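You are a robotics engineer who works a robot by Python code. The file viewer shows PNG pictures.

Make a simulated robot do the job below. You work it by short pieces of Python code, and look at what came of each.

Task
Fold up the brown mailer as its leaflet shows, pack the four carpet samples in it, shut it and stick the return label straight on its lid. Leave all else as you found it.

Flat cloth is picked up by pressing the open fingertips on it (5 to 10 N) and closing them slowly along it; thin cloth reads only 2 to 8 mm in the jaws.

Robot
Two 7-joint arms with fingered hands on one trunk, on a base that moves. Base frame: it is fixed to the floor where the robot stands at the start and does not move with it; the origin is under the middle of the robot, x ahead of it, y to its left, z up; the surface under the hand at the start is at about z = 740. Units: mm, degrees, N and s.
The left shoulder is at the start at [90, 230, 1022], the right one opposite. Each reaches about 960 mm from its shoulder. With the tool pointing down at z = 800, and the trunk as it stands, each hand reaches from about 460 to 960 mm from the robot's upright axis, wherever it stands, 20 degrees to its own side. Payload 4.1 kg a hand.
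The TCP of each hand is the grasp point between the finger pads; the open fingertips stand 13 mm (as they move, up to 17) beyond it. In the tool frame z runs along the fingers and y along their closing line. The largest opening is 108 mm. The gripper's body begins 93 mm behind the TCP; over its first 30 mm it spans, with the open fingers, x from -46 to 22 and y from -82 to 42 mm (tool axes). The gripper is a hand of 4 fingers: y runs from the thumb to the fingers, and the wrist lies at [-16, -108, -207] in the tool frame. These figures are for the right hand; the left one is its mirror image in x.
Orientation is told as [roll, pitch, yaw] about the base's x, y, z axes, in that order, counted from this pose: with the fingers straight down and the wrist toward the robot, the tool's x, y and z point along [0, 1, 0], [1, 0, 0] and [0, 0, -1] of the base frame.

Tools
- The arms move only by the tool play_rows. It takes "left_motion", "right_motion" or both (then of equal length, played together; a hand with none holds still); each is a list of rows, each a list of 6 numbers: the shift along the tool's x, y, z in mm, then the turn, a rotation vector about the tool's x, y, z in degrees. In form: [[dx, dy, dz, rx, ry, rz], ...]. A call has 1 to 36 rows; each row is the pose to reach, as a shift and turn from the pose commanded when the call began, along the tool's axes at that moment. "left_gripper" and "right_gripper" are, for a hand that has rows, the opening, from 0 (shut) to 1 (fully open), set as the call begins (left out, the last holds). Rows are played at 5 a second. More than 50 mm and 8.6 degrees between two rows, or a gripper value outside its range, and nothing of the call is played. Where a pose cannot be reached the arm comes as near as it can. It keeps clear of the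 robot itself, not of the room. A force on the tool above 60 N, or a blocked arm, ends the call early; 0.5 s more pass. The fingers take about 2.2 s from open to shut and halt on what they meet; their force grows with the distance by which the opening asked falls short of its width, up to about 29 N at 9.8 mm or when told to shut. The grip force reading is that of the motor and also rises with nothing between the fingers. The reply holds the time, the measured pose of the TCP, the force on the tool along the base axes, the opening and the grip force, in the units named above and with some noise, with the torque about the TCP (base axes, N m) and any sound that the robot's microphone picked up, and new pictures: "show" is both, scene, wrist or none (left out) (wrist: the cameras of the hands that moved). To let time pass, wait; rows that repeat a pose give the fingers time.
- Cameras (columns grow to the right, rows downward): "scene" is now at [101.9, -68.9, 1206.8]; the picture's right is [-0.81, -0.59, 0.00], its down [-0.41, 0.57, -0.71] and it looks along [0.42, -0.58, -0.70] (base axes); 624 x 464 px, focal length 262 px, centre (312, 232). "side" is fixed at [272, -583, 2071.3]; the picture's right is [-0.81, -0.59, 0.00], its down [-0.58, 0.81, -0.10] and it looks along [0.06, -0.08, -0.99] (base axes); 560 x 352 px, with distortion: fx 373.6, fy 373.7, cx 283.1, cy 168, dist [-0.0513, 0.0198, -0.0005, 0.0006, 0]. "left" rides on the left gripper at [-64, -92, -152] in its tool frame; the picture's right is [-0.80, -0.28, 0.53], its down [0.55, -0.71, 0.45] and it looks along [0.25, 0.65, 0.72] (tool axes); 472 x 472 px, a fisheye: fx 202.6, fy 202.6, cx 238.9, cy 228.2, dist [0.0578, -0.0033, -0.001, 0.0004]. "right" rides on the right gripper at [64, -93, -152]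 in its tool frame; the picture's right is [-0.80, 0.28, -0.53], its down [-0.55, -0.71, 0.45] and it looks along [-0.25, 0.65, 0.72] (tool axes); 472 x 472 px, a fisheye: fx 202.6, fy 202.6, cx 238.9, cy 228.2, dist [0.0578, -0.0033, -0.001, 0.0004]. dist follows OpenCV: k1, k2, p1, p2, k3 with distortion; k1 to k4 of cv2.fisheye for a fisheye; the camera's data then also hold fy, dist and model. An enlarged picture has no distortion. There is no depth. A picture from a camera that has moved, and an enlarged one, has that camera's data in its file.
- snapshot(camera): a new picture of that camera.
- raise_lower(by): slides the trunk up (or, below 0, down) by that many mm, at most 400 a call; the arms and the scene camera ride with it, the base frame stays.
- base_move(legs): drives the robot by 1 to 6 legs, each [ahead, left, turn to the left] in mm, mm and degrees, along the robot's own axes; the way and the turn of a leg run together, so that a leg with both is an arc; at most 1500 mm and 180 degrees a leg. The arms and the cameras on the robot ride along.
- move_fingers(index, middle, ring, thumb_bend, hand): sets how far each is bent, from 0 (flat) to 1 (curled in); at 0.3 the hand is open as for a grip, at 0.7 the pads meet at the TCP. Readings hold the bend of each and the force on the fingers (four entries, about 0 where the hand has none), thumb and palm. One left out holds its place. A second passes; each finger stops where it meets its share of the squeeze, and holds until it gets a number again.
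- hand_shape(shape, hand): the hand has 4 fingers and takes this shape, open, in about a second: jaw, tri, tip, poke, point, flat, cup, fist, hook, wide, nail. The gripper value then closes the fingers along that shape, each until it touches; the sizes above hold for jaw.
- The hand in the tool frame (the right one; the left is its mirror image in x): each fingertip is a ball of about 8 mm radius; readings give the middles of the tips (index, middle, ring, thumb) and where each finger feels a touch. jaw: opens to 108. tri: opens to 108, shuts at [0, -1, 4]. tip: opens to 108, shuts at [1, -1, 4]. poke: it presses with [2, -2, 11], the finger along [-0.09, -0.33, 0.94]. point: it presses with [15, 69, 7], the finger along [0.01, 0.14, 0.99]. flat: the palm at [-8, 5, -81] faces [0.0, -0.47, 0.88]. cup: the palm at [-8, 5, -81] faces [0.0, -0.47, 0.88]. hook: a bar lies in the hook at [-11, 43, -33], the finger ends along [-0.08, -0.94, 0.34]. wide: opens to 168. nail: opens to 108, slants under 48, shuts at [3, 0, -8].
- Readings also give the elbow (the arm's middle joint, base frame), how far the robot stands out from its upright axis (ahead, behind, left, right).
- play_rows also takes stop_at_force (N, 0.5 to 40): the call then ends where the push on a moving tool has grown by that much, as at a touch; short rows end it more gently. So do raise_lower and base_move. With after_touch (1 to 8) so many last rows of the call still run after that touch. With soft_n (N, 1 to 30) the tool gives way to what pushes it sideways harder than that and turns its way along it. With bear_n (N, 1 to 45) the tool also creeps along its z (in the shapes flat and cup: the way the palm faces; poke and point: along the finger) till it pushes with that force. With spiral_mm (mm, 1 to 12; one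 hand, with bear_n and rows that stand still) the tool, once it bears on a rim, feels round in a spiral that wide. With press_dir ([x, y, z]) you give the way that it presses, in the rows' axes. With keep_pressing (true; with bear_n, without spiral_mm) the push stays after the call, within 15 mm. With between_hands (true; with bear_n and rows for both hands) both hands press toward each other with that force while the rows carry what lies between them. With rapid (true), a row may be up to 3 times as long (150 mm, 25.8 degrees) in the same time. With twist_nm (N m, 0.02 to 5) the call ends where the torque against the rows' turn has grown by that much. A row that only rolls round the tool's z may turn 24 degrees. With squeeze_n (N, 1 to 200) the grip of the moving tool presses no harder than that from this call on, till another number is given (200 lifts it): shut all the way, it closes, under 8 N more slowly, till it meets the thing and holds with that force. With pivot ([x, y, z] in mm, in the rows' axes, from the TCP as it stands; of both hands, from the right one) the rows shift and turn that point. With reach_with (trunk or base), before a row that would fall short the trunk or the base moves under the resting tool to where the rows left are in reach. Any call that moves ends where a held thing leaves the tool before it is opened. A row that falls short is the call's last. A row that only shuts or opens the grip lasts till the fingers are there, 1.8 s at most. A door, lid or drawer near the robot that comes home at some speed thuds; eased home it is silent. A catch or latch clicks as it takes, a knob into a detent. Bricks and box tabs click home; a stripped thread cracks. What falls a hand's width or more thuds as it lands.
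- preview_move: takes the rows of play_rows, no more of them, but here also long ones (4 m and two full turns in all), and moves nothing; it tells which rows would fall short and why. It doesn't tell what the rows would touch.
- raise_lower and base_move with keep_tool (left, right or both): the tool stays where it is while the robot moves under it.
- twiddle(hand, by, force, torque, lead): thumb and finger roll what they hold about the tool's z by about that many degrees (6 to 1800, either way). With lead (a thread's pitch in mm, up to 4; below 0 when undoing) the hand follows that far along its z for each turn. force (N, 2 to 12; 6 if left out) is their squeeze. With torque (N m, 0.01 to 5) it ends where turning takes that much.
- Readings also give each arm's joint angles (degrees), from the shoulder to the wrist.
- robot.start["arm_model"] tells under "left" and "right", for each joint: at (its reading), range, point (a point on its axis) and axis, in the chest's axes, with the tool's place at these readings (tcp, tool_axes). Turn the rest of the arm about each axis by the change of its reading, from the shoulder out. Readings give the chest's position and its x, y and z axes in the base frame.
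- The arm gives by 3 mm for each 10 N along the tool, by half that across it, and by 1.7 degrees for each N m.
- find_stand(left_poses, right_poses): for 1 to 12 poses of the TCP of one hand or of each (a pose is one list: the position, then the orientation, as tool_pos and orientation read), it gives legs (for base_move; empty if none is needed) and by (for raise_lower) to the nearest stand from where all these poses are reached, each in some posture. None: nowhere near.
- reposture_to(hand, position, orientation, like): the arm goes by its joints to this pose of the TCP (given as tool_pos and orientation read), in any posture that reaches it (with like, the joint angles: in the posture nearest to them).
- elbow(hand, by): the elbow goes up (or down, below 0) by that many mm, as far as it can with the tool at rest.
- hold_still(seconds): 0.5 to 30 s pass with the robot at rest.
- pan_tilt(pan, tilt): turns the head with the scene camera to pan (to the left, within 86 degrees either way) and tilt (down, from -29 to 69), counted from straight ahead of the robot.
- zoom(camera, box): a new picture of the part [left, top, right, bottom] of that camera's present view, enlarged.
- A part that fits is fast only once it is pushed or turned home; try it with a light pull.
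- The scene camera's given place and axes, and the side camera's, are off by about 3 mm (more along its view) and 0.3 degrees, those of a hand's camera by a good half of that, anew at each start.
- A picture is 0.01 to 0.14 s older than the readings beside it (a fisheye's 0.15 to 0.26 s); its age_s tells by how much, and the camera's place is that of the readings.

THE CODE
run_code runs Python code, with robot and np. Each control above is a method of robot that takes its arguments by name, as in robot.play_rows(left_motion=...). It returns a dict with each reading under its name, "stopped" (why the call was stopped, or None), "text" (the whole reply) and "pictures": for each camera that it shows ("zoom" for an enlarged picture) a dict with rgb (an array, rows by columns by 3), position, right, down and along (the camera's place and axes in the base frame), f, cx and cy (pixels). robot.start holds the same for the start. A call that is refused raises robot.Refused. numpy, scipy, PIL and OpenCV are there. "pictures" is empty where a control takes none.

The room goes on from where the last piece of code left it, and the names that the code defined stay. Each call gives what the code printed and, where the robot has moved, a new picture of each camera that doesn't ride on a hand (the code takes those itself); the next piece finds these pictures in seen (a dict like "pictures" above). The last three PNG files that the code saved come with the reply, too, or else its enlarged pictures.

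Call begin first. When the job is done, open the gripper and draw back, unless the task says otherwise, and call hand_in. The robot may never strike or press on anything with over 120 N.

Request:
begin()

```text
The code runs in /workdir/runs/start0.
time: 0.0
left_tool_pos: [618.2, -72.6, 1034.2]
left_orientation: [0.0, 0.0, 0.0]
left_force: [0.1, -0.4, -1.1]
left_wrist_torque: [-0.02, 0.02, 0.03]
left_width: 107.5
left_finger_force: 0.1
left_shape: jaw
left_bend: [0.3, 0.3, 0.3, 0.3]
left_finger forces: [0.1, 0.0, 0.0, 0.0, 0.1, 0.0]
left_fingertips: [[-9.0, 60.7, 3.8], [10.4, 62.2, 3.4], [27.8, 61.7, -0.2], [7.2, -60.3, 2.1]]
left_joint angles: [112.0, 34.2, -68.9, 79.0, -101.5, 90.6, -111.5]
left_elbow: [433.8, 266.3, 1190.8]
right_tool_pos: [454.8, -496.4, 956.7]
right_orientation: [-0.1, 0.2, 0.0]
right_force: [0.1, -0.5, 0.7]
right_wrist_torque: [0.01, -0.01, -0.01]
right_width: 107.7
right_finger_force: 0.0
right_shape: jaw
right_bend: [0.3, 0.3, 0.3, 0.3]
right_finger forces: [0.0, 0.0, 0.0, 0.0, 0.0, 0.0]
right_fingertips: [[8.6, 61.5, 4.2], [-9.9, 62.6, 3.9], [-27.3, 61.9, -1.0], [-6.4, -61.0, 1.0]]
right_joint angles: [-13.7, 88.4, 43.5, 129.5, 87.1, -83.8, 35.3]
right_elbow: [65.6, -621.2, 1003.1]
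trunk travel left (down, up): [-500.0, 440.0]
robot x, y, heading: [1.5, 2.7, 0.0]
stands out: [700.0, 289.0, 332.0, 697.0]
chest position: [2.5, -1.8, 992.7]
chest axes: [[1.0, 0.0, -0.0033], [0.0, 1.0, 0.0022], [0.0033, -0.0022, 1.0]]
head pan, tilt: [-54.1, 44.4]
at 0 s; pictures: scene, side
```

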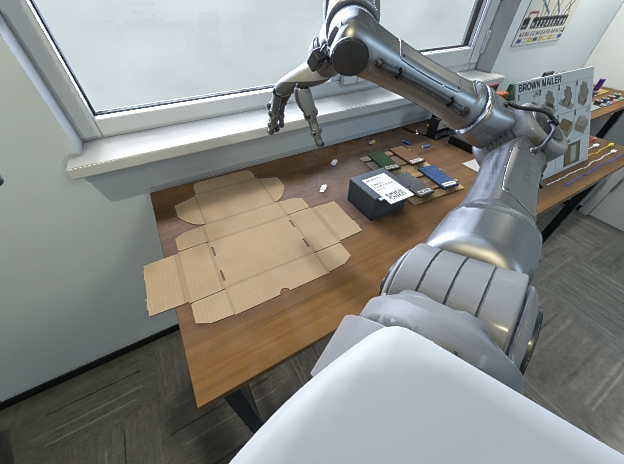

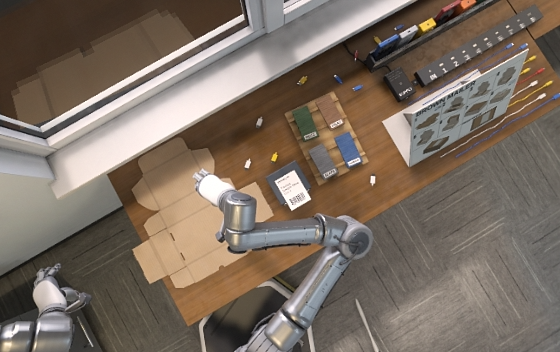

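```python
import json
from PIL import Image
print({k:(v if k not in('pictures','text') else None) for k,v in robot.start.items()})
def save(p,name):
    Image.fromarray(np.asarray(p['rgb']).astype(np.uint8)).save(name)
z=robot.zoom(camera='side',box=[380,30,560,190]); save(z['pictures']['zoom'],'a.png'); print(z['text'])
z=robot.zoom(camera='scene',box=[490,55,610,195]); save(z['pictures']['zoom'],'b.png')
z=robot.zoom(camera='scene',box=[130,150,380,340]); save(z['pictures']['zoom'],'c.png')
```

```text
{'stopped': None, 'text': None, 'time': 0.0, 'left_tool_pos': [618.2, -72.6, 1034.2], 'left_orientation': [0.0, 0.0, 0.0], 'left_force': [0.1, -0.4, -1.1], 'left_wrist_torque': [-0.02, 0.02, 0.03], 'left_width': 107.5, 'left_finger_force': 0.1, 'left_shape': 'jaw', 'left_bend': [0.3, 0.3, 0.3, 0.3], 'left_finger forces': [0.1, 0.0, 0.0, 0.0, 0.1, 0.0], 'left_fingertips': [[-9.0, 60.7, 3.8], [10.4, 62.2, 3.4], [27.8, 61.7, -0.2], [7.2, -60.3, 2.1]], 'left_joint angles': [112.0, 34.2, -68.9, 79.0, -101.5, 90.6, -111.5], 'left_elbow': [433.8, 266.3, 1190.8], 'right_tool_pos': [454.8, -496.4, 956.7], 'right_orientation': [-0.1, 0.2, 0.0], 'right_force': [0.1, -0.5, 0.7], 'right_wrist_torque': [0.01, -0.01, -0.01], 'right_width': 107.7, 'right_finger_force': 0.0, 'right_shape': 'jaw', 'right_bend': [0.3, 0.3, 0.3, 0.3], 'right_finger forces': [0.0, 0.0, 0.0, 0.0, 0.0, 0.0], 'right_fingertips': [[8.6, 61.5, 4.2], [-9.9, 62.6, 3.9], [-27.3, 61.9, -1.0], [-6.4, -61.0, 1.0]], 'right_joint angles': [-13.7, 88.4, 43.5, 129.5, 87.1, -83.8, 35.3], 'right_elbow': [65.6, -621.2, 1003.1], 'trunk travel left (down, up)': [-500.0, 440.0], 'robot x, y, heading': [1.5, 2.7, 0.0], 'stands out': [700.0, 289.0, 332.0, 697.0], 'chest position': [2.5, -1.8, 992.7], 'chest axes': [[1.0, 0.0, -0.0033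], [0.0, 1.0, 0.0022], [0.0033, -0.0022, 1.0]], 'head pan, tilt': [-54.1, 44.4], 'pictures': None, 'arm_model': {'left': {'at': [112.02, 34.23, -68.95, 79.0, -101.47, 90.65, -111.53], 'range': [[-66.0, 170.0], [-23.0, 147.0], [-147.0, 147.0], [2.0, 144.0], [-164.0, 164.0], [-115.0, 115.0], [-172.0, 172.0]], 'point': [[66.8, 167.8, 0.2], [86.8, 232.6, 28.6], [188.5, 252.7, 78.2], [429.4, 268.7, 198.8], [486.2, 181.9, 236.0], [502.0, -50.8, 251.9], [535.4, -50.9, 208.2]], 'axis': [[0.001, -0.956, -0.2934], [-0.3778, -0.272, 0.885], [-0.8849, -0.1751, -0.4315], [0.4504, -0.086, -0.8887], [-0.2851, 0.9294, -0.2345], [0.7397, 0.3689, 0.5628], [-0.6063, 0.0025, 0.7952]], 'slides': [False, False, False, False, False, False, False], 'tcp': [611.4, -67.6, 45.6], 'tool_axes': [[-0.0002, 1.0, -0.0032], [1.0, 0.0002, 0.0056], [0.0056, -0.0032, -1.0]]}, 'right': {'at': [-13.72, 88.43, 43.49, 129.47, 87.11, -83.78, 35.34], 'range': [[-66.0, 170.0], [-23.0, 147.0], [-147.0, 147.0], [2.0, 144.0], [-164.0, 164.0], [-115.0, 115.0], [-172.0, 172.0]], 'point': [[66.8, -163.5, 0.9], [61.6, -236.9, 1.6], [52.9, -351.4, -0.3], [59.5, -621.0, 11.2], [149.9, -585.8, 63.7], [339.4, -509.5, 177.3], [372.7, -509.7, 133.5]], 'axis': [[-0.001, -0.9547, 0.2976], [-0.9722, 0.0706, 0.2232], [-0.0762, -0.997, -0.0167], [-0.5085, 0.0244, 0.8607], [0.7106, 0.5765, 0.4034], [0.4601, -0.8145, 0.3535], [0.6062, -0.0028, -0.7953]], 'slides': [False, False, False, False, False, False, False], 'tcp': [448.7, -494.0, -29.1], 'tool_axes': [[0.0, 1.0, -0.0035], [1.0, 0.0, 0.0055], [0.0055, -0.0035, -1.0]]}}}
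2.13 times; it has an f, cx and cy of its own
at 0 s; pictures: a.png, b.png, c.png
```

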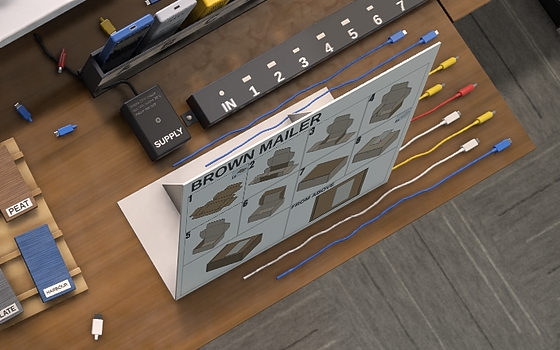

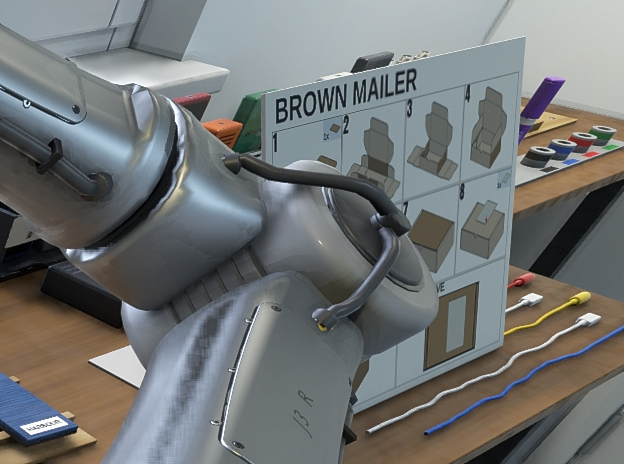

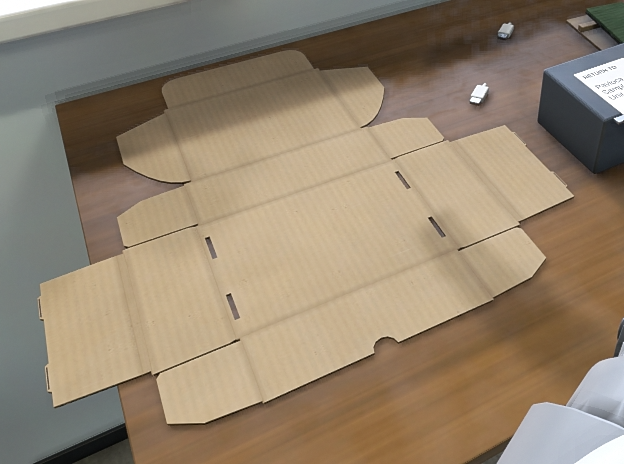

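```python
import cv2, time
from scipy.spatial.transform import Rotation as Rot
np.set_printoptions(precision=1,suppress=True,linewidth=160)
print(robot.start['pictures']['side'].keys())
print({k:v for k,v in robot.start['pictures']['side'].items() if k!='rgb'})
print({k:v for k,v in robot.start['pictures']['scene'].items() if k!='rgb'})
def ray(p,u,v):
    fx=p['f']; fy=p.get('fy',fx)
    K=np.array([[fx,0,p['cx']],[0,fy,p['cy']],[0,0,1.]])
    if p.get('dist') is not None:
        pt=np.array([[[u,v]]],float)
        if 'fish' in str(p.get('model','')): x,y=cv2.fisheye.undistortPoints(pt,K,np.array(p['dist'],float))[0,0]
        else: x,y=cv2.undistortPoints(pt,K,np.array(p['dist'],float))[0,0]
    else: x,y=(u-p['cx'])/fx,(v-p['cy'])/fy
    d=np.array(p['right'])*x+np.array(p['down'])*y+np.array(p['along'])
    return np.array(p['position'],float),d/np.linalg.norm(d)
def bp(p,u,v,z=740):
    o,d=ray(p,u,v); return o+d*(z-o[2])/d[2]
def proj(p,P):
    P=np.atleast_2d(np.array(P,float))-np.array(p['position'])
    C=np.stack([P@np.array(p['right']),P@np.array(p['down']),P@np.array(p['along'])],1)
    fx=p['f']; fy=p.get('fy',fx)
    K=np.array([[fx,0,p['cx']],[0,fy,p['cy']],[0,0,1.]])
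    if p.get('dist') is not None:
        if 'fish' in str(p.get('model','')): return cv2.fisheye.projectPoints(C[None],np.zeros(3),np.zeros(3),K,np.array(p['dist'],float))[0].reshape(-1,2)
        return cv2.projectPoints(C,np.zeros(3),np.zeros(3),K,np.array(p['dist'],float))[0].reshape(-1,2)
    return np.stack([C[:,0]/C[:,2]*fx+p['cx'],C[:,1]/C[:,2]*fy+p['cy']],1)
def tri(obs):
    A=np.zeros((3,3));b=np.zeros(3);R=[]
    for p,u,v in obs:
        o,d=ray(p,u,v);M=np.eye(3)-np.outer(d,d);A+=M;b+=M@o;R.append((o,M))
    x=np.linalg.solve(A,b);return x,[round(float(np.linalg.norm(M@(x-o))),1) for o,M in R]
S0=robot.start['pictures']['scene'];D0=robot.start['pictures']['side']
print('table corners',bp(S0,197,408),bp(S0,150,193),bp(D0,187,326),bp(D0,107,176),bp(D0,440,185),bp(S0,620,168))
zc=z['pictures']['zoom']
for n,(u,v) in dict(bl=(198,224),br=(391,158),fr=(456,250),fl=(241,339)).items(): print(n,bp(zc,u,v,742))
z=robot.zoom(camera='side',box=[100,120,330,340]); save(z['pictures']['zoom'],'a.png')
z=robot.zoom(camera='side',box=[250,70,400,220]); save(z['pictures']['zoom'],'b.png')
z=robot.zoom(camera='side',box=[190,260,400,352]); save(z['pictures']['zoom'],'c.png')
```

```text
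dict_keys(['position', 'right', 'down', 'along', 'f', 'cx', 'cy', 'fy', 'dist', 'model', 'age_s', 'rgb'])
{'position': array([ 272. , -583. , 2071.3]), 'right': array([-0.8, -0.6,  0. ]), 'down': array([-0.6,  0.8, -0.1]), 'along': array([ 0.1, -0.1, -1. ]), 'f': 373.6, 'cx': 283.1, 'cy': 168.0, 'fy': 373.7, 'dist': array([-0.1,  0. , -0. ,  0. ,  0. ]), 'model': 'radial', 'age_s': 0.028}
{'position': array([ 101.9,  -68.9, 1206.8]), 'right': array([-0.8, -0.6,  0. ]), 'down': array([-0.4,  0.6, -0.7]), 'along': array([ 0.4, -0.6, -0.7]), 'f': 262.3, 'cx': 312.0, 'cy': 232.0, 'age_s': 0.029}
table corners [297.8 -45.  740. ] [ 866.9 -303.9  740. ] [300.4 -53.1 740. ] [ 852.2 -298.4  740. ] [-139.1 -976.7  740. ] [ -283.3 -1313.8   740. ]
bl [ 562.  -276.3  742. ]
br [ 470.7 -466.4  742. ]
fr [ 334.2 -399.2  742. ]
fl [ 423.8 -211.4  742. ]
at 0 s; pictures: a.png, b.png, c.png
```

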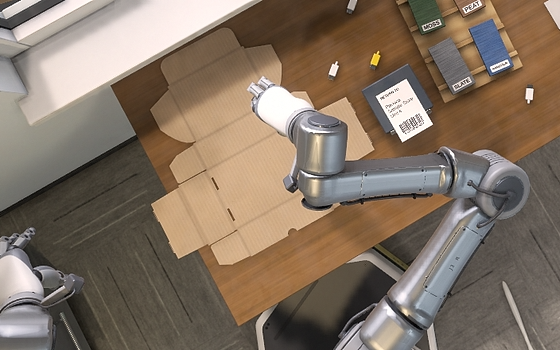

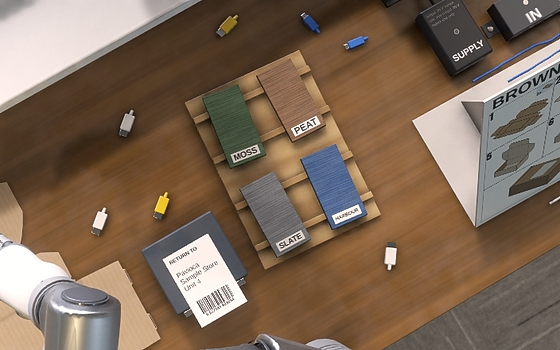

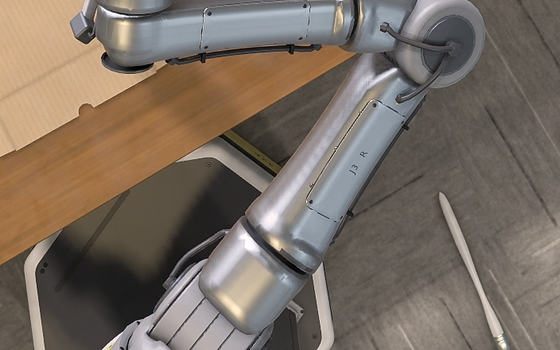

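```python
print(bp(D0,358,298,5),bp(D0,378,350,5))
r=robot.pan_tilt(pan=-10,tilt=60); save(r['pictures']['scene'],'a.png'); print(r['text'])
r=robot.pan_tilt(pan=-86,tilt=60); save(r['pictures']['scene'],'b.png')
r=robot.snapshot(camera='right'); save(r['pictures']['right'],'c.png'); print({k:v for k,v in r['pictures']['right'].items() if k!='rgb'})
```

```text
[-343.7 -423.1    5. ] [-589.  -261.5    5. ]
time: 1.5
left_tool_pos: [618.2, -72.1, 1034.3]
left_orientation: [0.0, 0.1, 0.0]
left_force: [-0.8, -0.2, 0.3]
left_wrist_torque: [-0.01, -0.02, 0.0]
left_width: 107.5
left_finger_force: 0.1
left_shape: jaw
left_bend: [0.3, 0.3, 0.3, 0.3]
left_finger forces: [0.0, 0.1, 0.0, 0.0, 0.1, 0.0]
left_fingertips: [[-9.0, 60.7, 3.8], [10.4, 62.2, 3.4], [27.8, 61.7, -0.2], [7.2, -60.3, 2.1]]
left_joint angles: [112.0, 34.3, -69.0, 79.0, -101.4, 90.7, -111.6]
left_elbow: [433.8, 266.3, 1190.8]
right_tool_pos: [455.3, -496.6, 956.4]
right_orientation: [0.0, 0.2, 0.0]
right_force: [0.3, -0.7, 0.0]
right_wrist_torque: [0.03, 0.02, 0.01]
right_width: 107.7
right_finger_force: 0.1
right_shape: jaw
right_bend: [0.3, 0.3, 0.3, 0.3]
right_finger forces: [0.0, 0.0, 0.1, 0.0, 0.0, 0.0]
right_fingertips: [[8.6, 61.5, 4.2], [-9.9, 62.6, 3.9], [-27.3, 61.9, -1.0], [-6.4, -61.0, 1.0]]
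right_joint angles: [-13.7, 88.5, 43.3, 129.3, 87.1, -83.7, 35.3]
right_elbow: [65.6, -621.2, 1003.1]
trunk travel left (down, up): [-500.0, 440.0]
robot x, y, heading: [1.5, 2.7, 0.0]
stands out: [700.0, 289.0, 333.0, 697.0]
chest position: [2.5, -1.7, 992.7]
chest axes: [[1.0, 0.0, -0.0033], [0.0, 1.0, 0.0022], [0.0033, -0.0022, 1.0]]
head pan, tilt: [-10.0, 60.0]
{'position': array([ 363.3, -433.5, 1109.8]), 'right': array([ 0.3, -0.8,  0.5]), 'down': array([-0.7, -0.5, -0.4]), 'along': array([ 0.6, -0.2, -0.7]), 'f': 202.6, 'cx': 238.9, 'cy': 228.2, 'fy': 202.6, 'dist': array([ 0.1, -0. , -0. ,  0. ]), 'model': 'fisheye', 'age_s': 0.183}
at 3 s; pictures: scene, side, a.png, b.png, c.png
```

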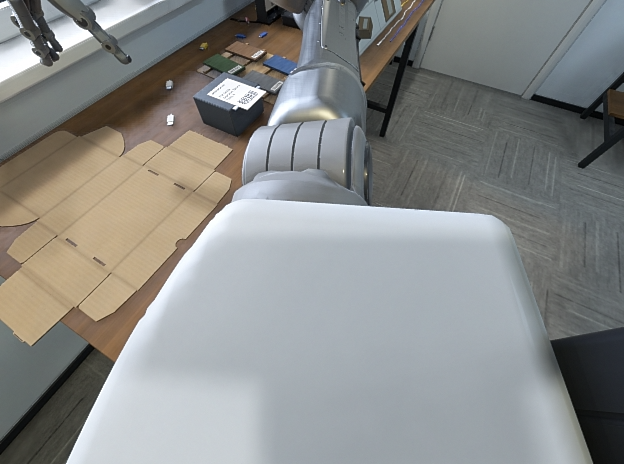

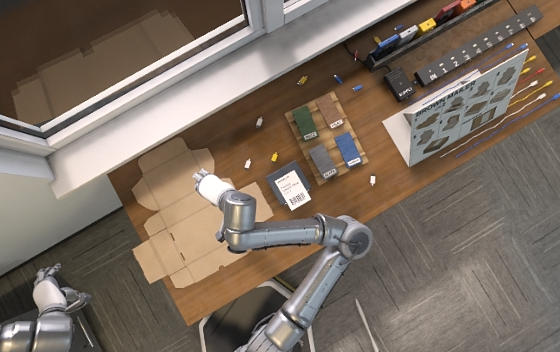

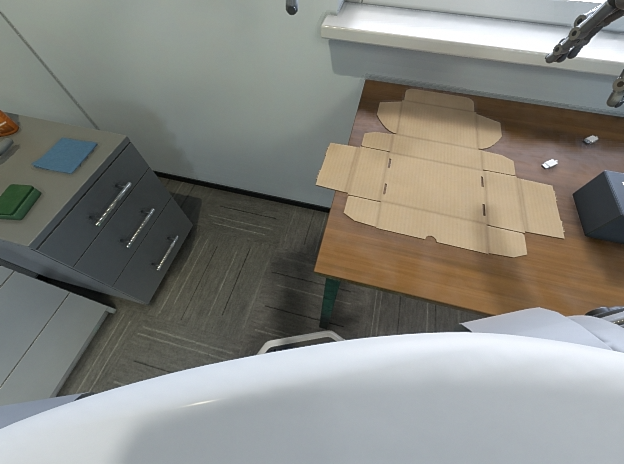

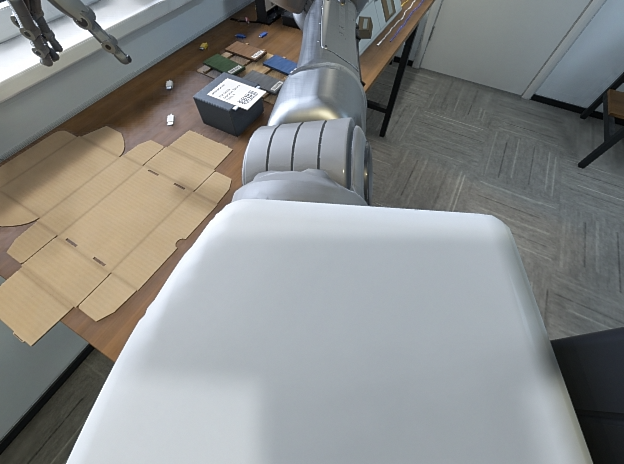

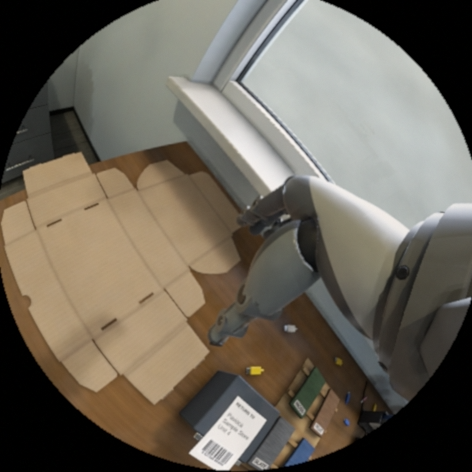

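```python
R0=np.array([[0,1,0],[1,0,0],[0,0,-1.]]).T
def o2R(o): return Rot.from_euler('xyz',o,degrees=True).as_matrix()@R0
def R2o(R): return Rot.from_matrix(R@R0.T).as_euler('xyz',degrees=True)
LAST={'r':r if 'left_tool_pos' in r else None}
def upd(r):
    if 'left_tool_pos' in r: LAST['r']=r
    return r
upd(robot.hold_still(seconds=0.5))
def meas(h):
    r=LAST['r']; return np.array(r[h+'_tool_pos'],float),o2R(r[h+'_orientation'])
def interp(p0,Ra,p1,Rb,n):
    rv=Rot.from_matrix(Ra.T@Rb).as_rotvec()
    return [(p0+(p1-p0)*t,Ra@Rot.from_rotvec(rv*t).as_matrix()) for t in np.linspace(0,1,n+1)[1:]]
def torows(p0,Ra,poses):
    return [list(map(float,np.r_[Ra.T@(p-p0),Rot.from_matrix(Ra.T@R).as_rotvec(degrees=True)])) for p,R in poses]
p,R=meas('right')
rows=torows(p,R,interp(p,R,np.array([640,-330,1000.]),R,10))
print(robot.preview_move(right_motion=rows)['text'])
r=upd(robot.play_rows(right_motion=rows)); print(r['right_elbow'],r['right_tool_pos'],r['stopped'])
r=upd(robot.pan_tilt(pan=-86,tilt=20))
z=robot.zoom(camera='scene',box=[340,170,500,290]); save(z['pictures']['zoom'],'a.png')
```

```text
every row is in reach
right fingertips at the last pose, as now bent (base frame): [[699.0, -320.0, 997.0], [700.0, -339.0, 997.0], [700.0, -357.0, 1001.0], [577.0, -336.0, 999.0]]
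[212.4, -483.5, 1250.1] [639.3, -329.3, 1000.7] None
at 8 s; pictures: scene, side, a.png
```

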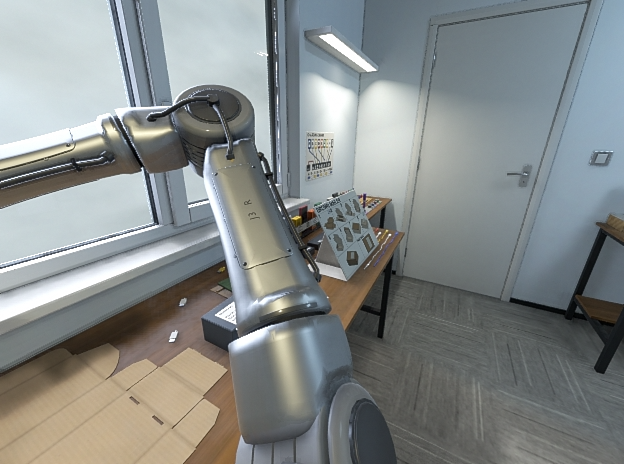

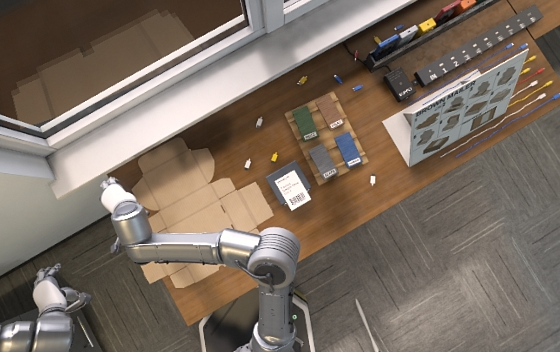

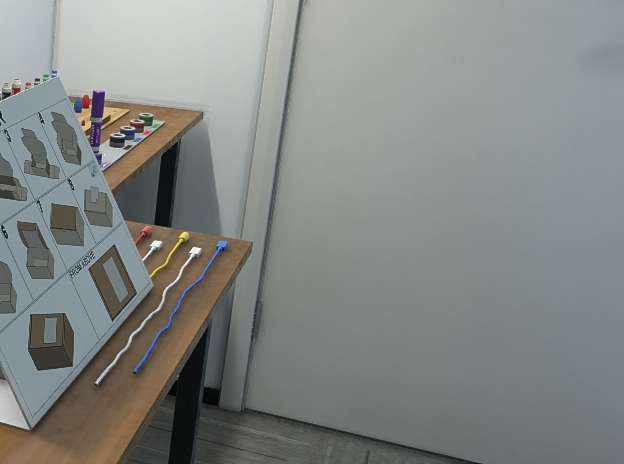

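```python
z1=robot.zoom(camera='scene',box=[305,183,390,285])['pictures']['zoom']; save(z1,'a.png')
z2=robot.zoom(camera='side',box=[400,40,540,175])['pictures']['zoom']; save(z2,'b.png')
z3=robot.zoom(camera='side',box=[405,80,498,168])['pictures']['zoom']; save(z3,'c.png')
print(z1['rgb'].shape,z2['rgb'].shape)
```

```text
(464, 624, 3) (350, 560, 3)
at 8 s; pictures: a.png, b.png, c.png
```

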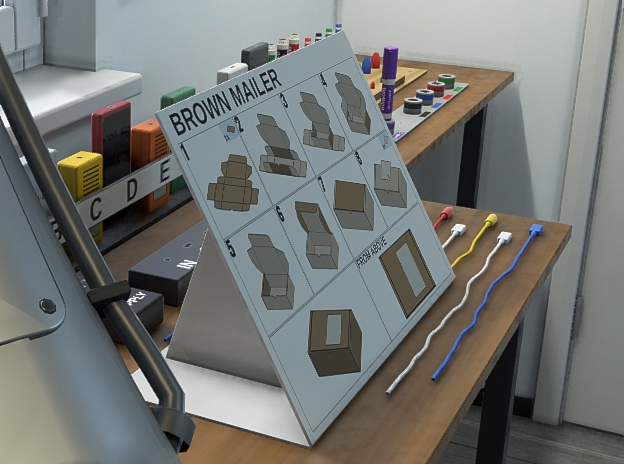

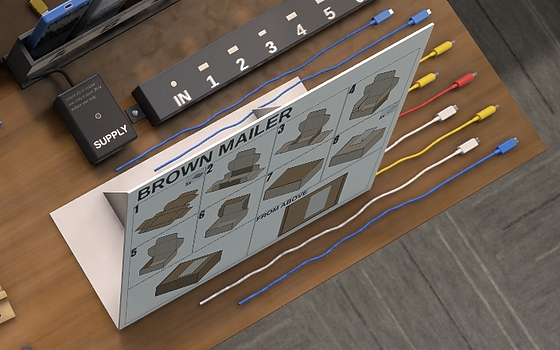

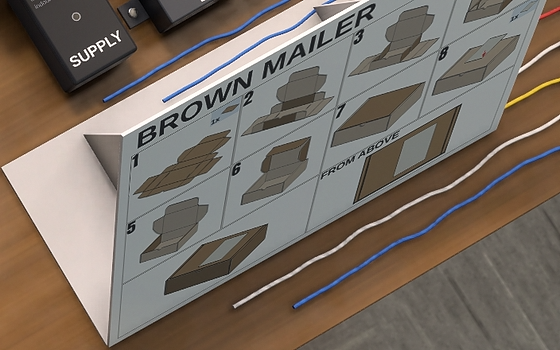

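```python
src=np.float32([[156,111],[344,30],[455,278],[312,446]])
print([tri([(z1,*a),(z2,*b)]) for a,b in zip(src,[(127,191),(434,22),(371,189),(121,329)])])
W,H=1300,1100
M=cv2.getPerspectiveTransform(src,np.float32([[0,0],[W,0],[W,H],[0,H]]))
Image.fromarray(cv2.warpPerspective(z1['rgb'],M,(W,H),flags=cv2.INTER_CUBIC)).save('a.png')
```

```text
[(array([  124.8, -1029.4,   999.2]), [0.9, 0.9]), (array([  -56.5, -1414.4,   994.6]), [1.0, 1.0]), (array([ -193.1, -1350.3,   730.9]), [1.9, 1.9]), (array([ -13.3, -968.3,  733.1]), [2.1, 2.1])]
at 8 s; pictures: a.png
```

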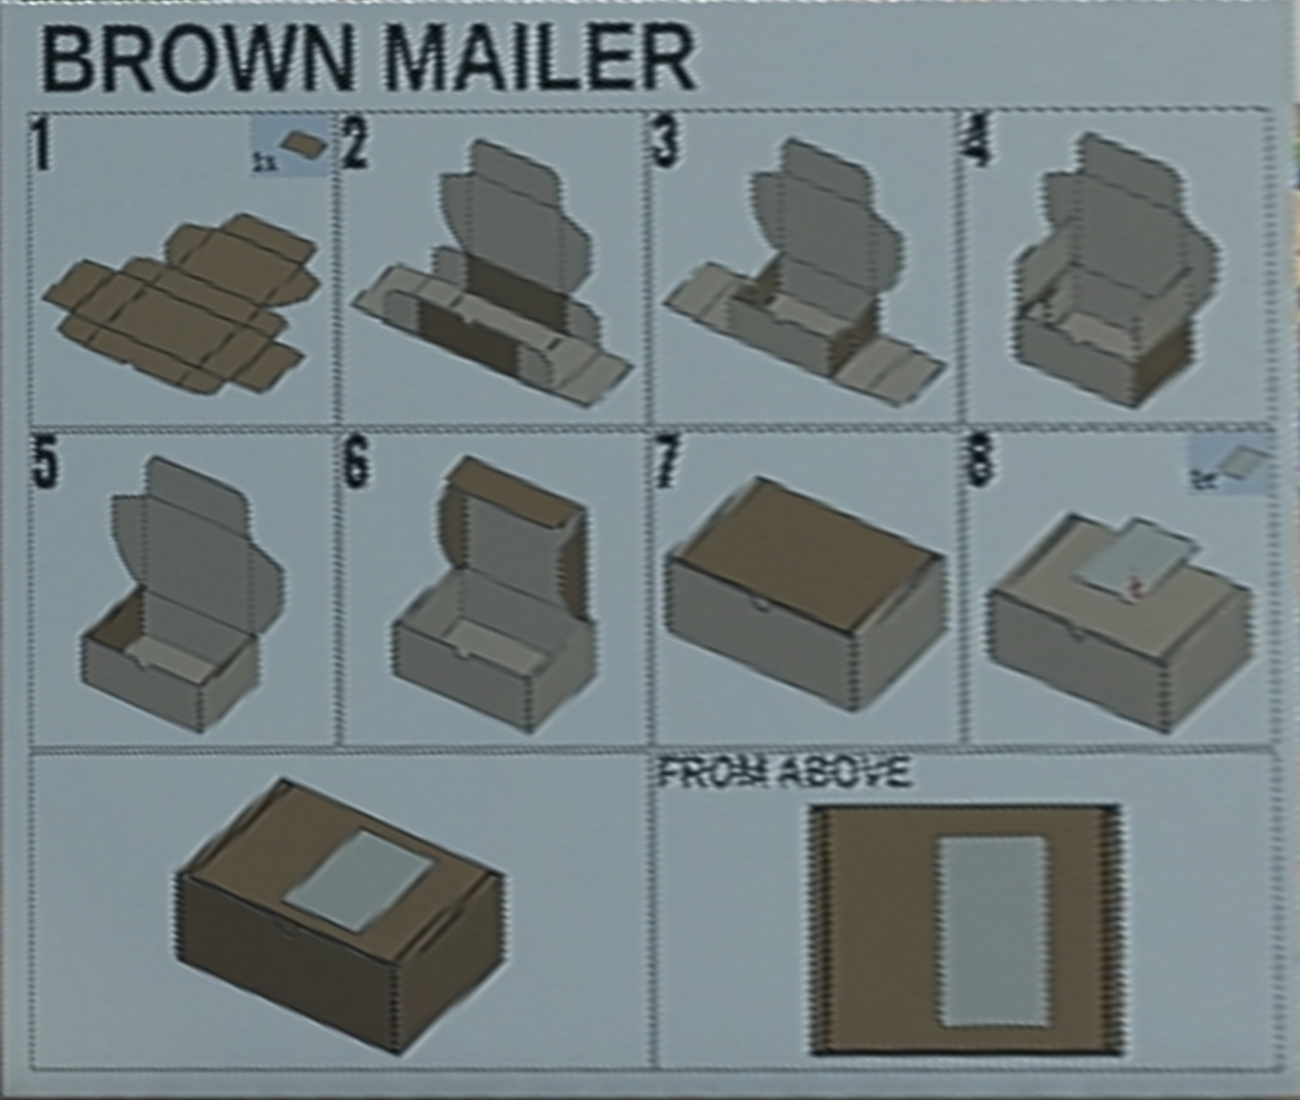

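```python
LEAF=z1
th=np.radians(-25.2)
Tm=np.array([[np.cos(th),np.sin(th),0],[-np.sin(th),np.cos(th),0],[0,0,1]])
r=upd(robot.pan_tilt(pan=-10,tilt=60)); P=r['pictures']['scene']
print('leg',Tm@bp(P,326,326,0),'base',[Tm@bp(D0,u,v,250) for u,v in [(200,322),(268,282),(305,302)]])
print('sill',Tm@tri([(S0,70,172),(D0,52,192)])[0], tri([(S0,70,172),(D0,52,192)]))
r=upd(robot.base_move(legs=[[-130,30,0],[0,0,-25.2]])); print(r['stopped'],r['robot x, y, heading'])
r=upd(robot.pan_tilt(pan=0,tilt=50))
```

```text
leg [332.6  37.1   0. ] base [array([207.8, 197.4, 250. ]), array([ 216.9, -176.2,  250. ]), array([  49.9, -285.3,  250. ])]
sill [904.  231.7 858.3] (array([ 916.6, -175.3,  858.3]), [2.2, 2.2])
None [-133.4, 29.9, -24.9]
at 14 s; pictures: scene, side
```

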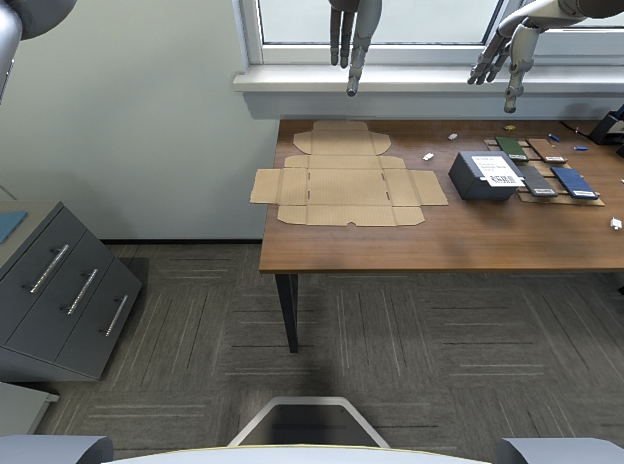

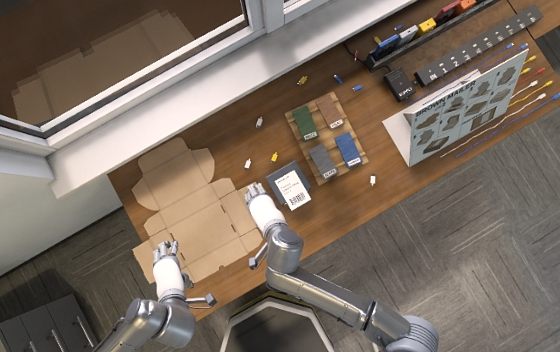

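```python
r=upd(robot.base_move(legs=[[0,-86,0]])); print(r['stopped'],r['robot x, y, heading'])
r=upd(robot.raise_lower(by=200))
r=upd(robot.pan_tilt(pan=0,tilt=48))
def T2B(q): return Tm.T@np.array(q,float)
def B2T(p): return Tm@np.array(p,float)
def ortho(p,a0,a1,l0,l1,z=740,s=2,grid=50):
    # image: up = +a, left = +l
    A,L=np.meshgrid(np.arange(a1,a0,-1/s),np.arange(l1,l0,-1/s),indexing='ij')
    Pts=np.stack([A.ravel(),L.ravel(),np.full(A.size,z)],1)@Tm
    uv=proj(p,Pts).reshape(*A.shape,2).astype(np.float32)
    im=cv2.remap(np.ascontiguousarray(p['rgb']).astype(np.uint8),uv[...,0],uv[...,1],cv2.INTER_CUBIC)
    if grid:
        for a in np.arange(np.ceil(a0/grid)*grid,a1,grid):
            y=int(round((a1-a)*s)); cv2.line(im,(0,y),(12,y),(255,255,0),1); cv2.putText(im,str(int(a)),(14,y+4),0,0.4,(255,255,0),1)
            for l in np.arange(np.ceil(l0/grid)*grid,l1,grid):
                x=int(round((l1-l)*s)); cv2.drawMarker(im,(x,y),(0,255,255),cv2.MARKER_CROSS,5,1)
        for l in np.arange(np.ceil(l0/grid)*grid,l1,grid):
            x=int(round((l1-l)*s)); cv2.line(im,(x,0),(x,12),(255,255,0),1); cv2.putText(im,str(int(l)),(x-12,24),0,0.4,(255,255,0),1)
    return im
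def zoomT(cam,q,half,base=None):
    base=base or robot.snapshot(camera=cam)['pictures'][cam]
    u,v=proj(base,T2B(q))[0]; h,w=base['rgb'].shape[:2]
    hw=half; hh=half*h/w
    u=min(max(u,hw),w-hw); v=min(max(v,hh),h-hh)
    return robot.zoom(camera=cam,box=[int(u-hw),int(v-hh),int(u+hw),int(v+hh)])['pictures']['zoom']
zz=zoomT('scene',[600,-115,740],105); save(zz,'a.png')
Image.fromarray(ortho(zz,380,880,-400,170,741)).save('b.png')
print(r['text'])
```

```text
None [-165.5, -50.4, -24.8]
time: 19.9
left_tool_pos: [364.4, -374.0, 1233.9]
left_orientation: [0.1, 0.1, -24.9]
left_force: [-0.7, 0.3, 0.5]
left_wrist_torque: [0.03, 0.0, -0.01]
left_width: 107.5
left_finger_force: 0.1
left_shape: jaw
left_bend: [0.3, 0.3, 0.3, 0.3]
left_finger forces: [0.0, 0.1, 0.0, 0.0, 0.0, 0.0]
left_fingertips: [[-9.0, 60.7, 3.8], [10.4, 62.2, 3.4], [27.8, 61.7, -0.2], [7.2, -60.3, 2.1]]
left_joint angles: [112.3, 34.3, -68.9, 78.9, -101.2, 90.9, -111.6]
left_elbow: [335.7, 10.9, 1393.0]
right_tool_pos: [274.5, -616.4, 1199.0]
right_orientation: [0.1, 0.1, -24.9]
right_force: [-0.2, -0.4, -0.2]
right_wrist_torque: [0.04, 0.02, -0.02]
right_width: 107.7
right_finger_force: 0.1
right_shape: jaw
right_bend: [0.3, 0.3, 0.3, 0.3]
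right_finger forces: [0.0, 0.1, 0.0, 0.1, 0.0, 0.1]
right_fingertips: [[8.6, 61.5, 4.2], [-9.9, 62.6, 3.9], [-27.3, 61.9, -1.0], [-6.4, -61.0, 1.0]]
right_joint angles: [-37.6, 140.5, 46.4, 108.3, 99.4, -47.6, 52.7]
right_elbow: [-172.6, -573.6, 1449.9]
trunk travel left (down, up): [-700.0, 240.0]
robot x, y, heading: [-165.5, -50.4, -24.8]
stands out: [722.0, 289.0, 333.0, 569.0]
chest position: [-164.0, -51.6, 1191.9]
chest axes: [[0.9069, -0.4213, -0.004], [0.4213, 0.9069, 0.0014], [0.0031, -0.003, 1.0]]
head pan, tilt: [-0.1, 48.0]
at 20 s; pictures: scene, side, a.png, b.png
```

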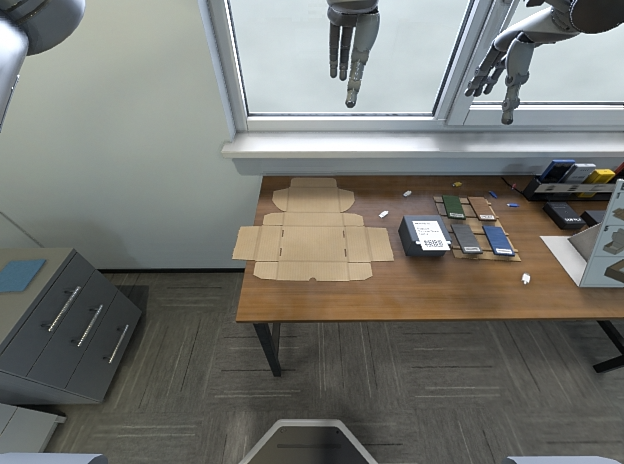

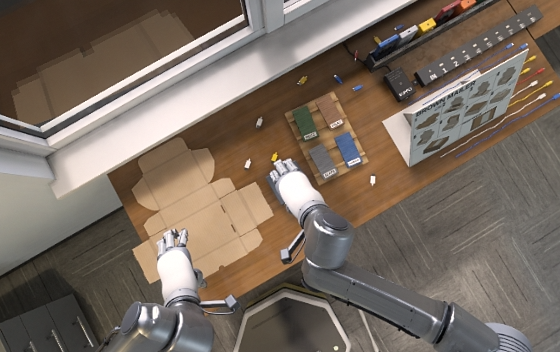

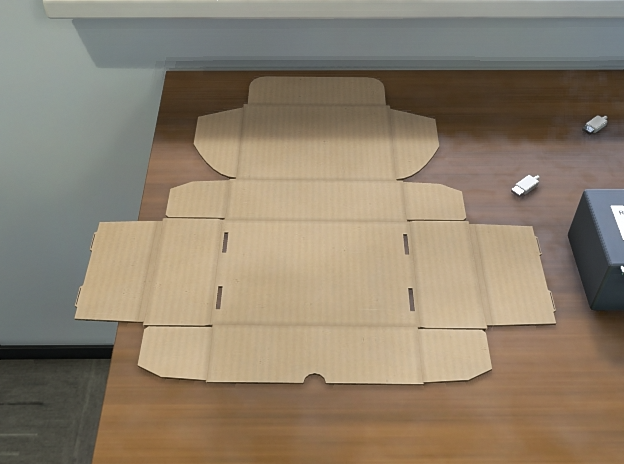

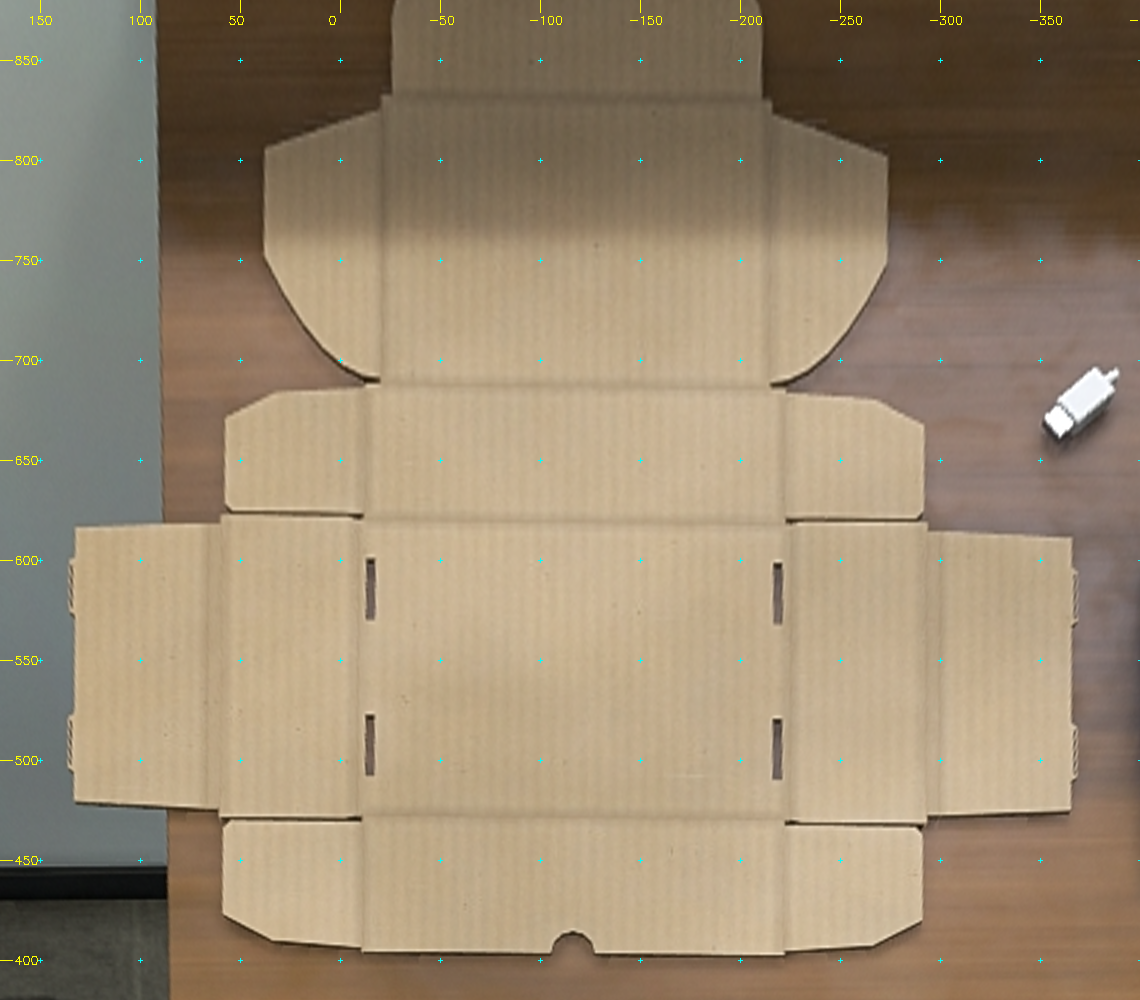

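```python
AM=robot.start['arm_model']
def fk_chest(h,q):
    m=AM[h]; R=np.eye(3); t=np.zeros(3); pts=[];axs=[]
    for i in range(7):
        ax=np.array(m['axis'][i]);ax=ax/np.linalg.norm(ax);pt=np.array(m['point'][i])
        pts.append(R@pt+t);axs.append(R@ax)
        Ri=Rot.from_rotvec(ax*np.radians(q[i]-m['at'][i])).as_matrix()
        t=R@(pt-Ri@pt)+t; R=R@Ri
    return R@np.array(m['tcp'])+t,R@np.array(m['tool_axes']).T,np.array(pts),np.array(axs)
def chest(r=None):
    r=r or LAST['r']; return np.array(r['chest position']),np.array(r['chest axes']).T
def fk(h,q,ch=None):
    c,C=ch or chest(); p,R,pts,axs=fk_chest(h,q); return C@p+c,C@R,pts@C.T+c,axs@C.T
for h in('left','right'):
    p,R,pts,axs=fk(h,r[h+'_joint angles']); print(p,meas(h)[0],R2o(R)); print((pts-p)@R); print(np.round(axs@R,2).tolist())
# turn right hand sideways in front of the head camera
def RT(yaw=0,pitch=0,roll=0):
    # orientation given in table frame
    return Tm.T@Rot.from_euler('z',yaw,degrees=True).as_matrix()@Rot.from_euler('y',pitch,degrees=True).as_matrix()@Rot.from_euler('x',roll,degrees=True).as_matrix()@R0
def nsteps(p0,Ra,p1,Rb,mm,deg):
    return max(1,int(np.ceil(max(np.linalg.norm(p1-p0)/mm,np.degrees(Rot.from_matrix(Ra.T@Rb).magnitude())/deg))))
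p,R=meas('right'); p1=T2B([480,-160,1150]); R1=RT(80)
rows=torows(p,R,interp(p,R,p1,R1,nsteps(p,R,p1,R1,30,6)))
print(robot.preview_move(right_motion=rows)['text'])
p,R=meas('left'); p1=T2B([480,250,1150]); R1=RT(-30)
rows=torows(p,R,interp(p,R,p1,R1,nsteps(p,R,p1,R1,30,6)))
print(robot.preview_move(left_motion=rows)['text'])
```

```text
[ 361.1 -369.8 1237.9] [ 364.4 -374.  1233.9] [ -0.1  -0.  -24.8]
[[ 235.9 -543.2   45.3]
 [ 300.6 -523.    16.7]
 [ 320.4 -421.3  -33. ]
 [ 335.7 -180.4 -153.8]
 [ 248.9 -123.7 -190.9]
 [  16.2 -108.2 -207. ]
 [  16.2  -75.1 -163.1]]
[[-0.96, -0.0, 0.3], [-0.27, -0.38, -0.88], [-0.17, -0.89, 0.43], [-0.09, 0.45, 0.89], [0.93, -0.28, 0.23], [0.37, 0.74, -0.56], [0.0, -0.6, -0.8]]
[ 272.4 -612.7 1204.1] [ 274.5 -616.4 1199. ] [  0.   -0.1 -24.9]
[[ 161.2 -565.5   10.7]
 [  89.  -578.7    6.3]
 [  12.2 -539.9  -69.8]
 [-154.6 -420.7 -245.3]
 [-108.6 -320.9 -236.1]
 [ -16.2 -108.2 -206.9]
 [ -16.3  -75.1 -163. ]]
[[-0.95, 0.0, -0.3], [0.18, -0.79, -0.58], [-0.67, 0.34, -0.66], [0.63, -0.22, -0.75], [0.59, 0.76, 0.27], [-0.61, 0.64, -0.48], [-0.0, 0.6, 0.8]]
right hand would fall short: row 9, 10, 11, 12, 13, 14 (row 9: joint 1, 2 at its end (1 is at the shoulder); short by 8.0 mm and 2.0 degrees; another posture of the arm reaches the last pose; with reach_with the robot looks for a place from which the rows are in reach)
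right fingertips at the last pose, as now bent (base frame): [[394.0, -294.0, 1147.0], [410.0, -304.0, 1147.0], [425.0, -315.0, 1151.0], [337.0, -403.0, 1149.0]]
left hand would fall short: row 13, 14, 15 (row 13: joint 7 at its end (1 is at the shoulder); short by 3.0 mm and 0.0 degrees; another posture of the arm reaches the last pose; with reach_with the robot looks for a place from which the rows are in reach)
left fingertips at the last pose, as now bent (base frame): [[567.0, -32.0, 1147.0], [583.0, -22.0, 1147.0], [598.0, -12.0, 1151.0], [510.0, 77.0, 1149.0]]
at 20 s; pictures: scene, side
```

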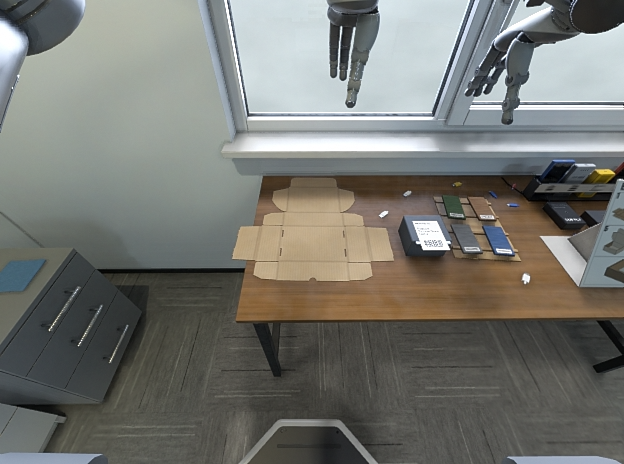

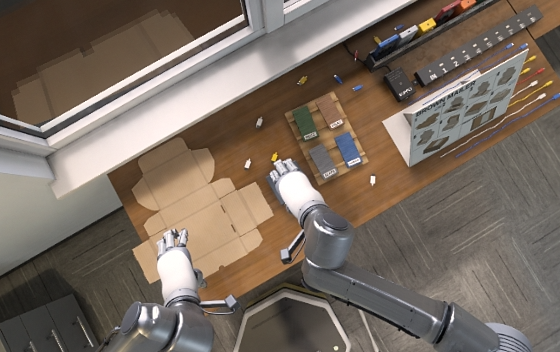

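```python
def rodr(ax,a):
    K=np.array([[0,-ax[2],ax[1]],[ax[2],0,-ax[0]],[-ax[1],ax[0],0]]); return np.eye(3)+np.sin(a)*K+(1-np.cos(a))*K@K
AMC={h:dict(ax=np.array(AM[h]['axis'])/np.linalg.norm(AM[h]['axis'],axis=1)[:,None],pt=np.array(AM[h]['point']),at=np.array(AM[h]['at']),rg=np.array(AM[h]['range']),tcp=np.array(AM[h]['tcp']),ta=np.array(AM[h]['tool_axes']).T) for h in('left','right')}
def fk_chest(h,q):
    m=AMC[h]; R=np.eye(3); t=np.zeros(3); pts=[];axs=[]
    for i in range(7):
        ax=m['ax'][i];pt=m['pt'][i]
        pts.append(R@pt+t);axs.append(R@ax)
        Ri=rodr(ax,np.radians(q[i]-m['at'][i]))
        t=R@(pt-Ri@pt)+t; R=R@Ri
    return R@m['tcp']+t,R@m['ta'],np.array(pts),np.array(axs)
def rv(R): return cv2.Rodrigues(R)[0].ravel()
def margin(h,q):
    rg=AMC[h]['rg']; return float(np.min(np.minimum(q-rg[:,0],rg[:,1]-q)))
def ik(h,p,R,q0,ch=None,it=60,center=0.15):
    c,C=ch or chest(); pc=C.T@(p-c); Rc=C.T@R; q=np.array(q0,float); rg=AMC[h]['rg']; mid=rg.mean(1); half=(rg[:,1]-rg[:,0])/2
    for k in range(it):
        pp,RR,pts,axs=fk_chest(h,q)
        e=np.r_[(pc-pp)/300,rv(Rc@RR.T)]
        J=np.vstack([np.cross(axs,pp-pts).T/300,axs.T])
        Ji=J.T@np.linalg.inv(J@J.T+1e-3*np.eye(6))
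        dq=Ji@e
        if k<it-8:
            g=-((q-mid)/half)**3
            dq+=center*(np.eye(7)-Ji@J)@g
        n=np.abs(dq).max()
        if n>0.4:dq*=0.4/n
        q=np.clip(q+np.degrees(dq),rg[:,0],rg[:,1])
    pp,RR,pts,axs=fk_chest(h,q)
    return q,np.linalg.norm(pc-pp)+np.degrees(np.linalg.norm(rv(Rc@RR.T)))*3,pts@C.T+c
rng=np.random.default_rng(0)
def iks(h,p,R,ch=None,n=14):
    rg=AMC[h]['rg']; out=[]
    for i in range(n):
        q,e,pts=ik(h,p,R,rg[:,0]+(rg[:,1]-rg[:,0])*(0.15+0.7*rng.random(7)),ch)
        if e<2 and not any(np.abs(q-o[1]).max()<25 for o in out): out.append((margin(h,q),q,pts))
    return sorted(out,key=lambda o:-o[0])
c,C=chest()
t0=time.time()
for cz in (1000,1200):
  for yaw in (-45,0,45,90,135):
    ch=(np.array([c[0],c[1],cz]),C)
    out=iks('right',T2B([520,-200,780]),RT(yaw),ch)
    for m,q,pts in out[:3]: print(cz,yaw,round(m),q.round(),B2T(pts[3]).round())
print(time.time()-t0)
```

```text
1000 -45 33 [ 105.   36. -104.   87. -102.   82.  -61.] [ 324. -408. 1142.]
1000 -45 2 [  46.  -19.   -6.   89.  -44. -113.   48.] [ 199. -191.  755.]
1000 -45 1 [  75.   36.  -72.  108.   52. -114.  126.] [ 326. -460.  961.]
1000 0 45 [  91.   50.  -86.   99. -118.   67. -102.] [ 303. -515. 1085.]
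1000 0 26 [ 65.  44. -64. 117.  41. -89.  82.] [ 290. -530.  928.]
1000 0 6 [  45.   18.  -32.  112.   17. -109.   49.] [ 248. -412.  763.]
1000 45 31 [ 55.  44. -46. 113.  59. -74.  25.] [ 261. -550.  879.]
1000 45 30 [ 72.  56. -72. 114.  64. -53.  36.] [ 270. -577.  995.]
1000 45 1 [  80.   56.  -78.   91.  -93.   46. -171.] [ 279. -565. 1036.]
1000 90 58 [ 83.  51. -89.  75. -47.  54. 114.] [ 297. -536. 1035.]
1000 90 47 [ 68.  48. -55.  96. 101. -68. -33.] [ 288. -544.  958.]
1000 90 3 [117. -15. 144.  96. 102.  95.  35.] [ 268. -124. 1099.]
1000 135 26 [ 84.  37. -88.  52. -44.  89.  71.] [ 333. -452. 1014.]
1000 135 19 [ 75.  36. -55.  73. 115. -96. -80.] [ 327. -462.  971.]
1000 135 7 [111. -11. 138.  74.  80. 108.   9.] [ 294. -158. 1078.]
1200 -45 39 [  87.   25. -108.   76. -116.   74.  -54.] [ 346. -375. 1201.]
1200 -45 15 [ 29.  -8. -24.  80. -30. -98.  72.] [ 145. -271.  881.]
1200 -45 11 [  27.  -12.   -2.   94.  141.   96. -134.] [ 131. -255.  877.]
1200 0 42 [ 52.  38. -77. 102.  22. -73.  86.] [ 255. -516. 1028.]
1200 0 32 [ 26.   9. -33.  96.  -1. -83.  41.] [ 142. -382.  870.]
1200 0 26 [  74.   40.  -90.   90. -138.   59.  -94.] [ 315. -488. 1155.]
1200 45 45 [ 36.  31. -44.  99.  41. -64.  10.] [ 192. -503.  943.]
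1200 45 44 [ 65.  47. -93. 100.  41. -32.  48.] [ 277. -548. 1120.]
1200 45 3 [  74.   45.  -97.   80.  -98.   23. -169.] [ 301. -523. 1163.]
1200 90 58 [ 58.  38. -71.  60. -66.  55. 106.] [ 280. -505. 1065.]
1200 90 51 [ 69.  40. -96.  64. -41.  43.  97.] [ 302. -503. 1124.]
1200 90 46 [ 47.  32. -46.  84.  81. -69. -46.] [ 248. -495. 1000.]
1200 135 30 [ 69.  24. -86.  32. -52.  84.  57.] [ 321. -401. 1087.]
1200 135 25 [ 62.  24. -56.  58. 100. -90. -96.] [ 308. -416. 1060.]
1200 135 7 [ 81. -16. 114.  58. 106. 105.  14.] [ 292. -189. 1099.]
2.692950487136841
at 20 s; pictures: none, as the robot has not moved
```

```python
QH=[50,40,-65,100,40,-60,30]
def repost(h,q,R,like=QH):
    p=T2B(q); qq,e,pts=ik(h,p,R,like); print('ik',qq.round(),round(e,1))
    r=upd(robot.reposture_to(hand=h,position=list(map(float,p)),orientation=list(map(float,R2o(R))),like=list(map(float,qq))))
    print(h,r['stopped'],B2T(r[h+'_tool_pos']),r[h+'_joint angles'],'chest',r['chest position'][2]); CMD[h]=(p,R); return r
CMD={}
r=repost('right',[450,-330,1120],RT(45))
r=repost('left',[450,100,1120],RT(-45))
r=upd(robot.pan_tilt(pan=0,tilt=35))
```

```text
ik [ 70.  78. -49. 126.  91. -64.  22.] 0.0
right None [ 450.7 -330.1 1119.3] [68.6, 77.7, -47.2, 126.9, 89.4, -65.4, 23.5] chest 1196.6
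ik [ 70.  77. -50. 126.  90. -64.  23.] 0.0
left None [ 449.7   99.8 1120.3] [71.3, 77.8, -49.2, 125.8, 91.2, -64.5, 22.3] chest 1187.3
at 30 s; pictures: scene, side
```

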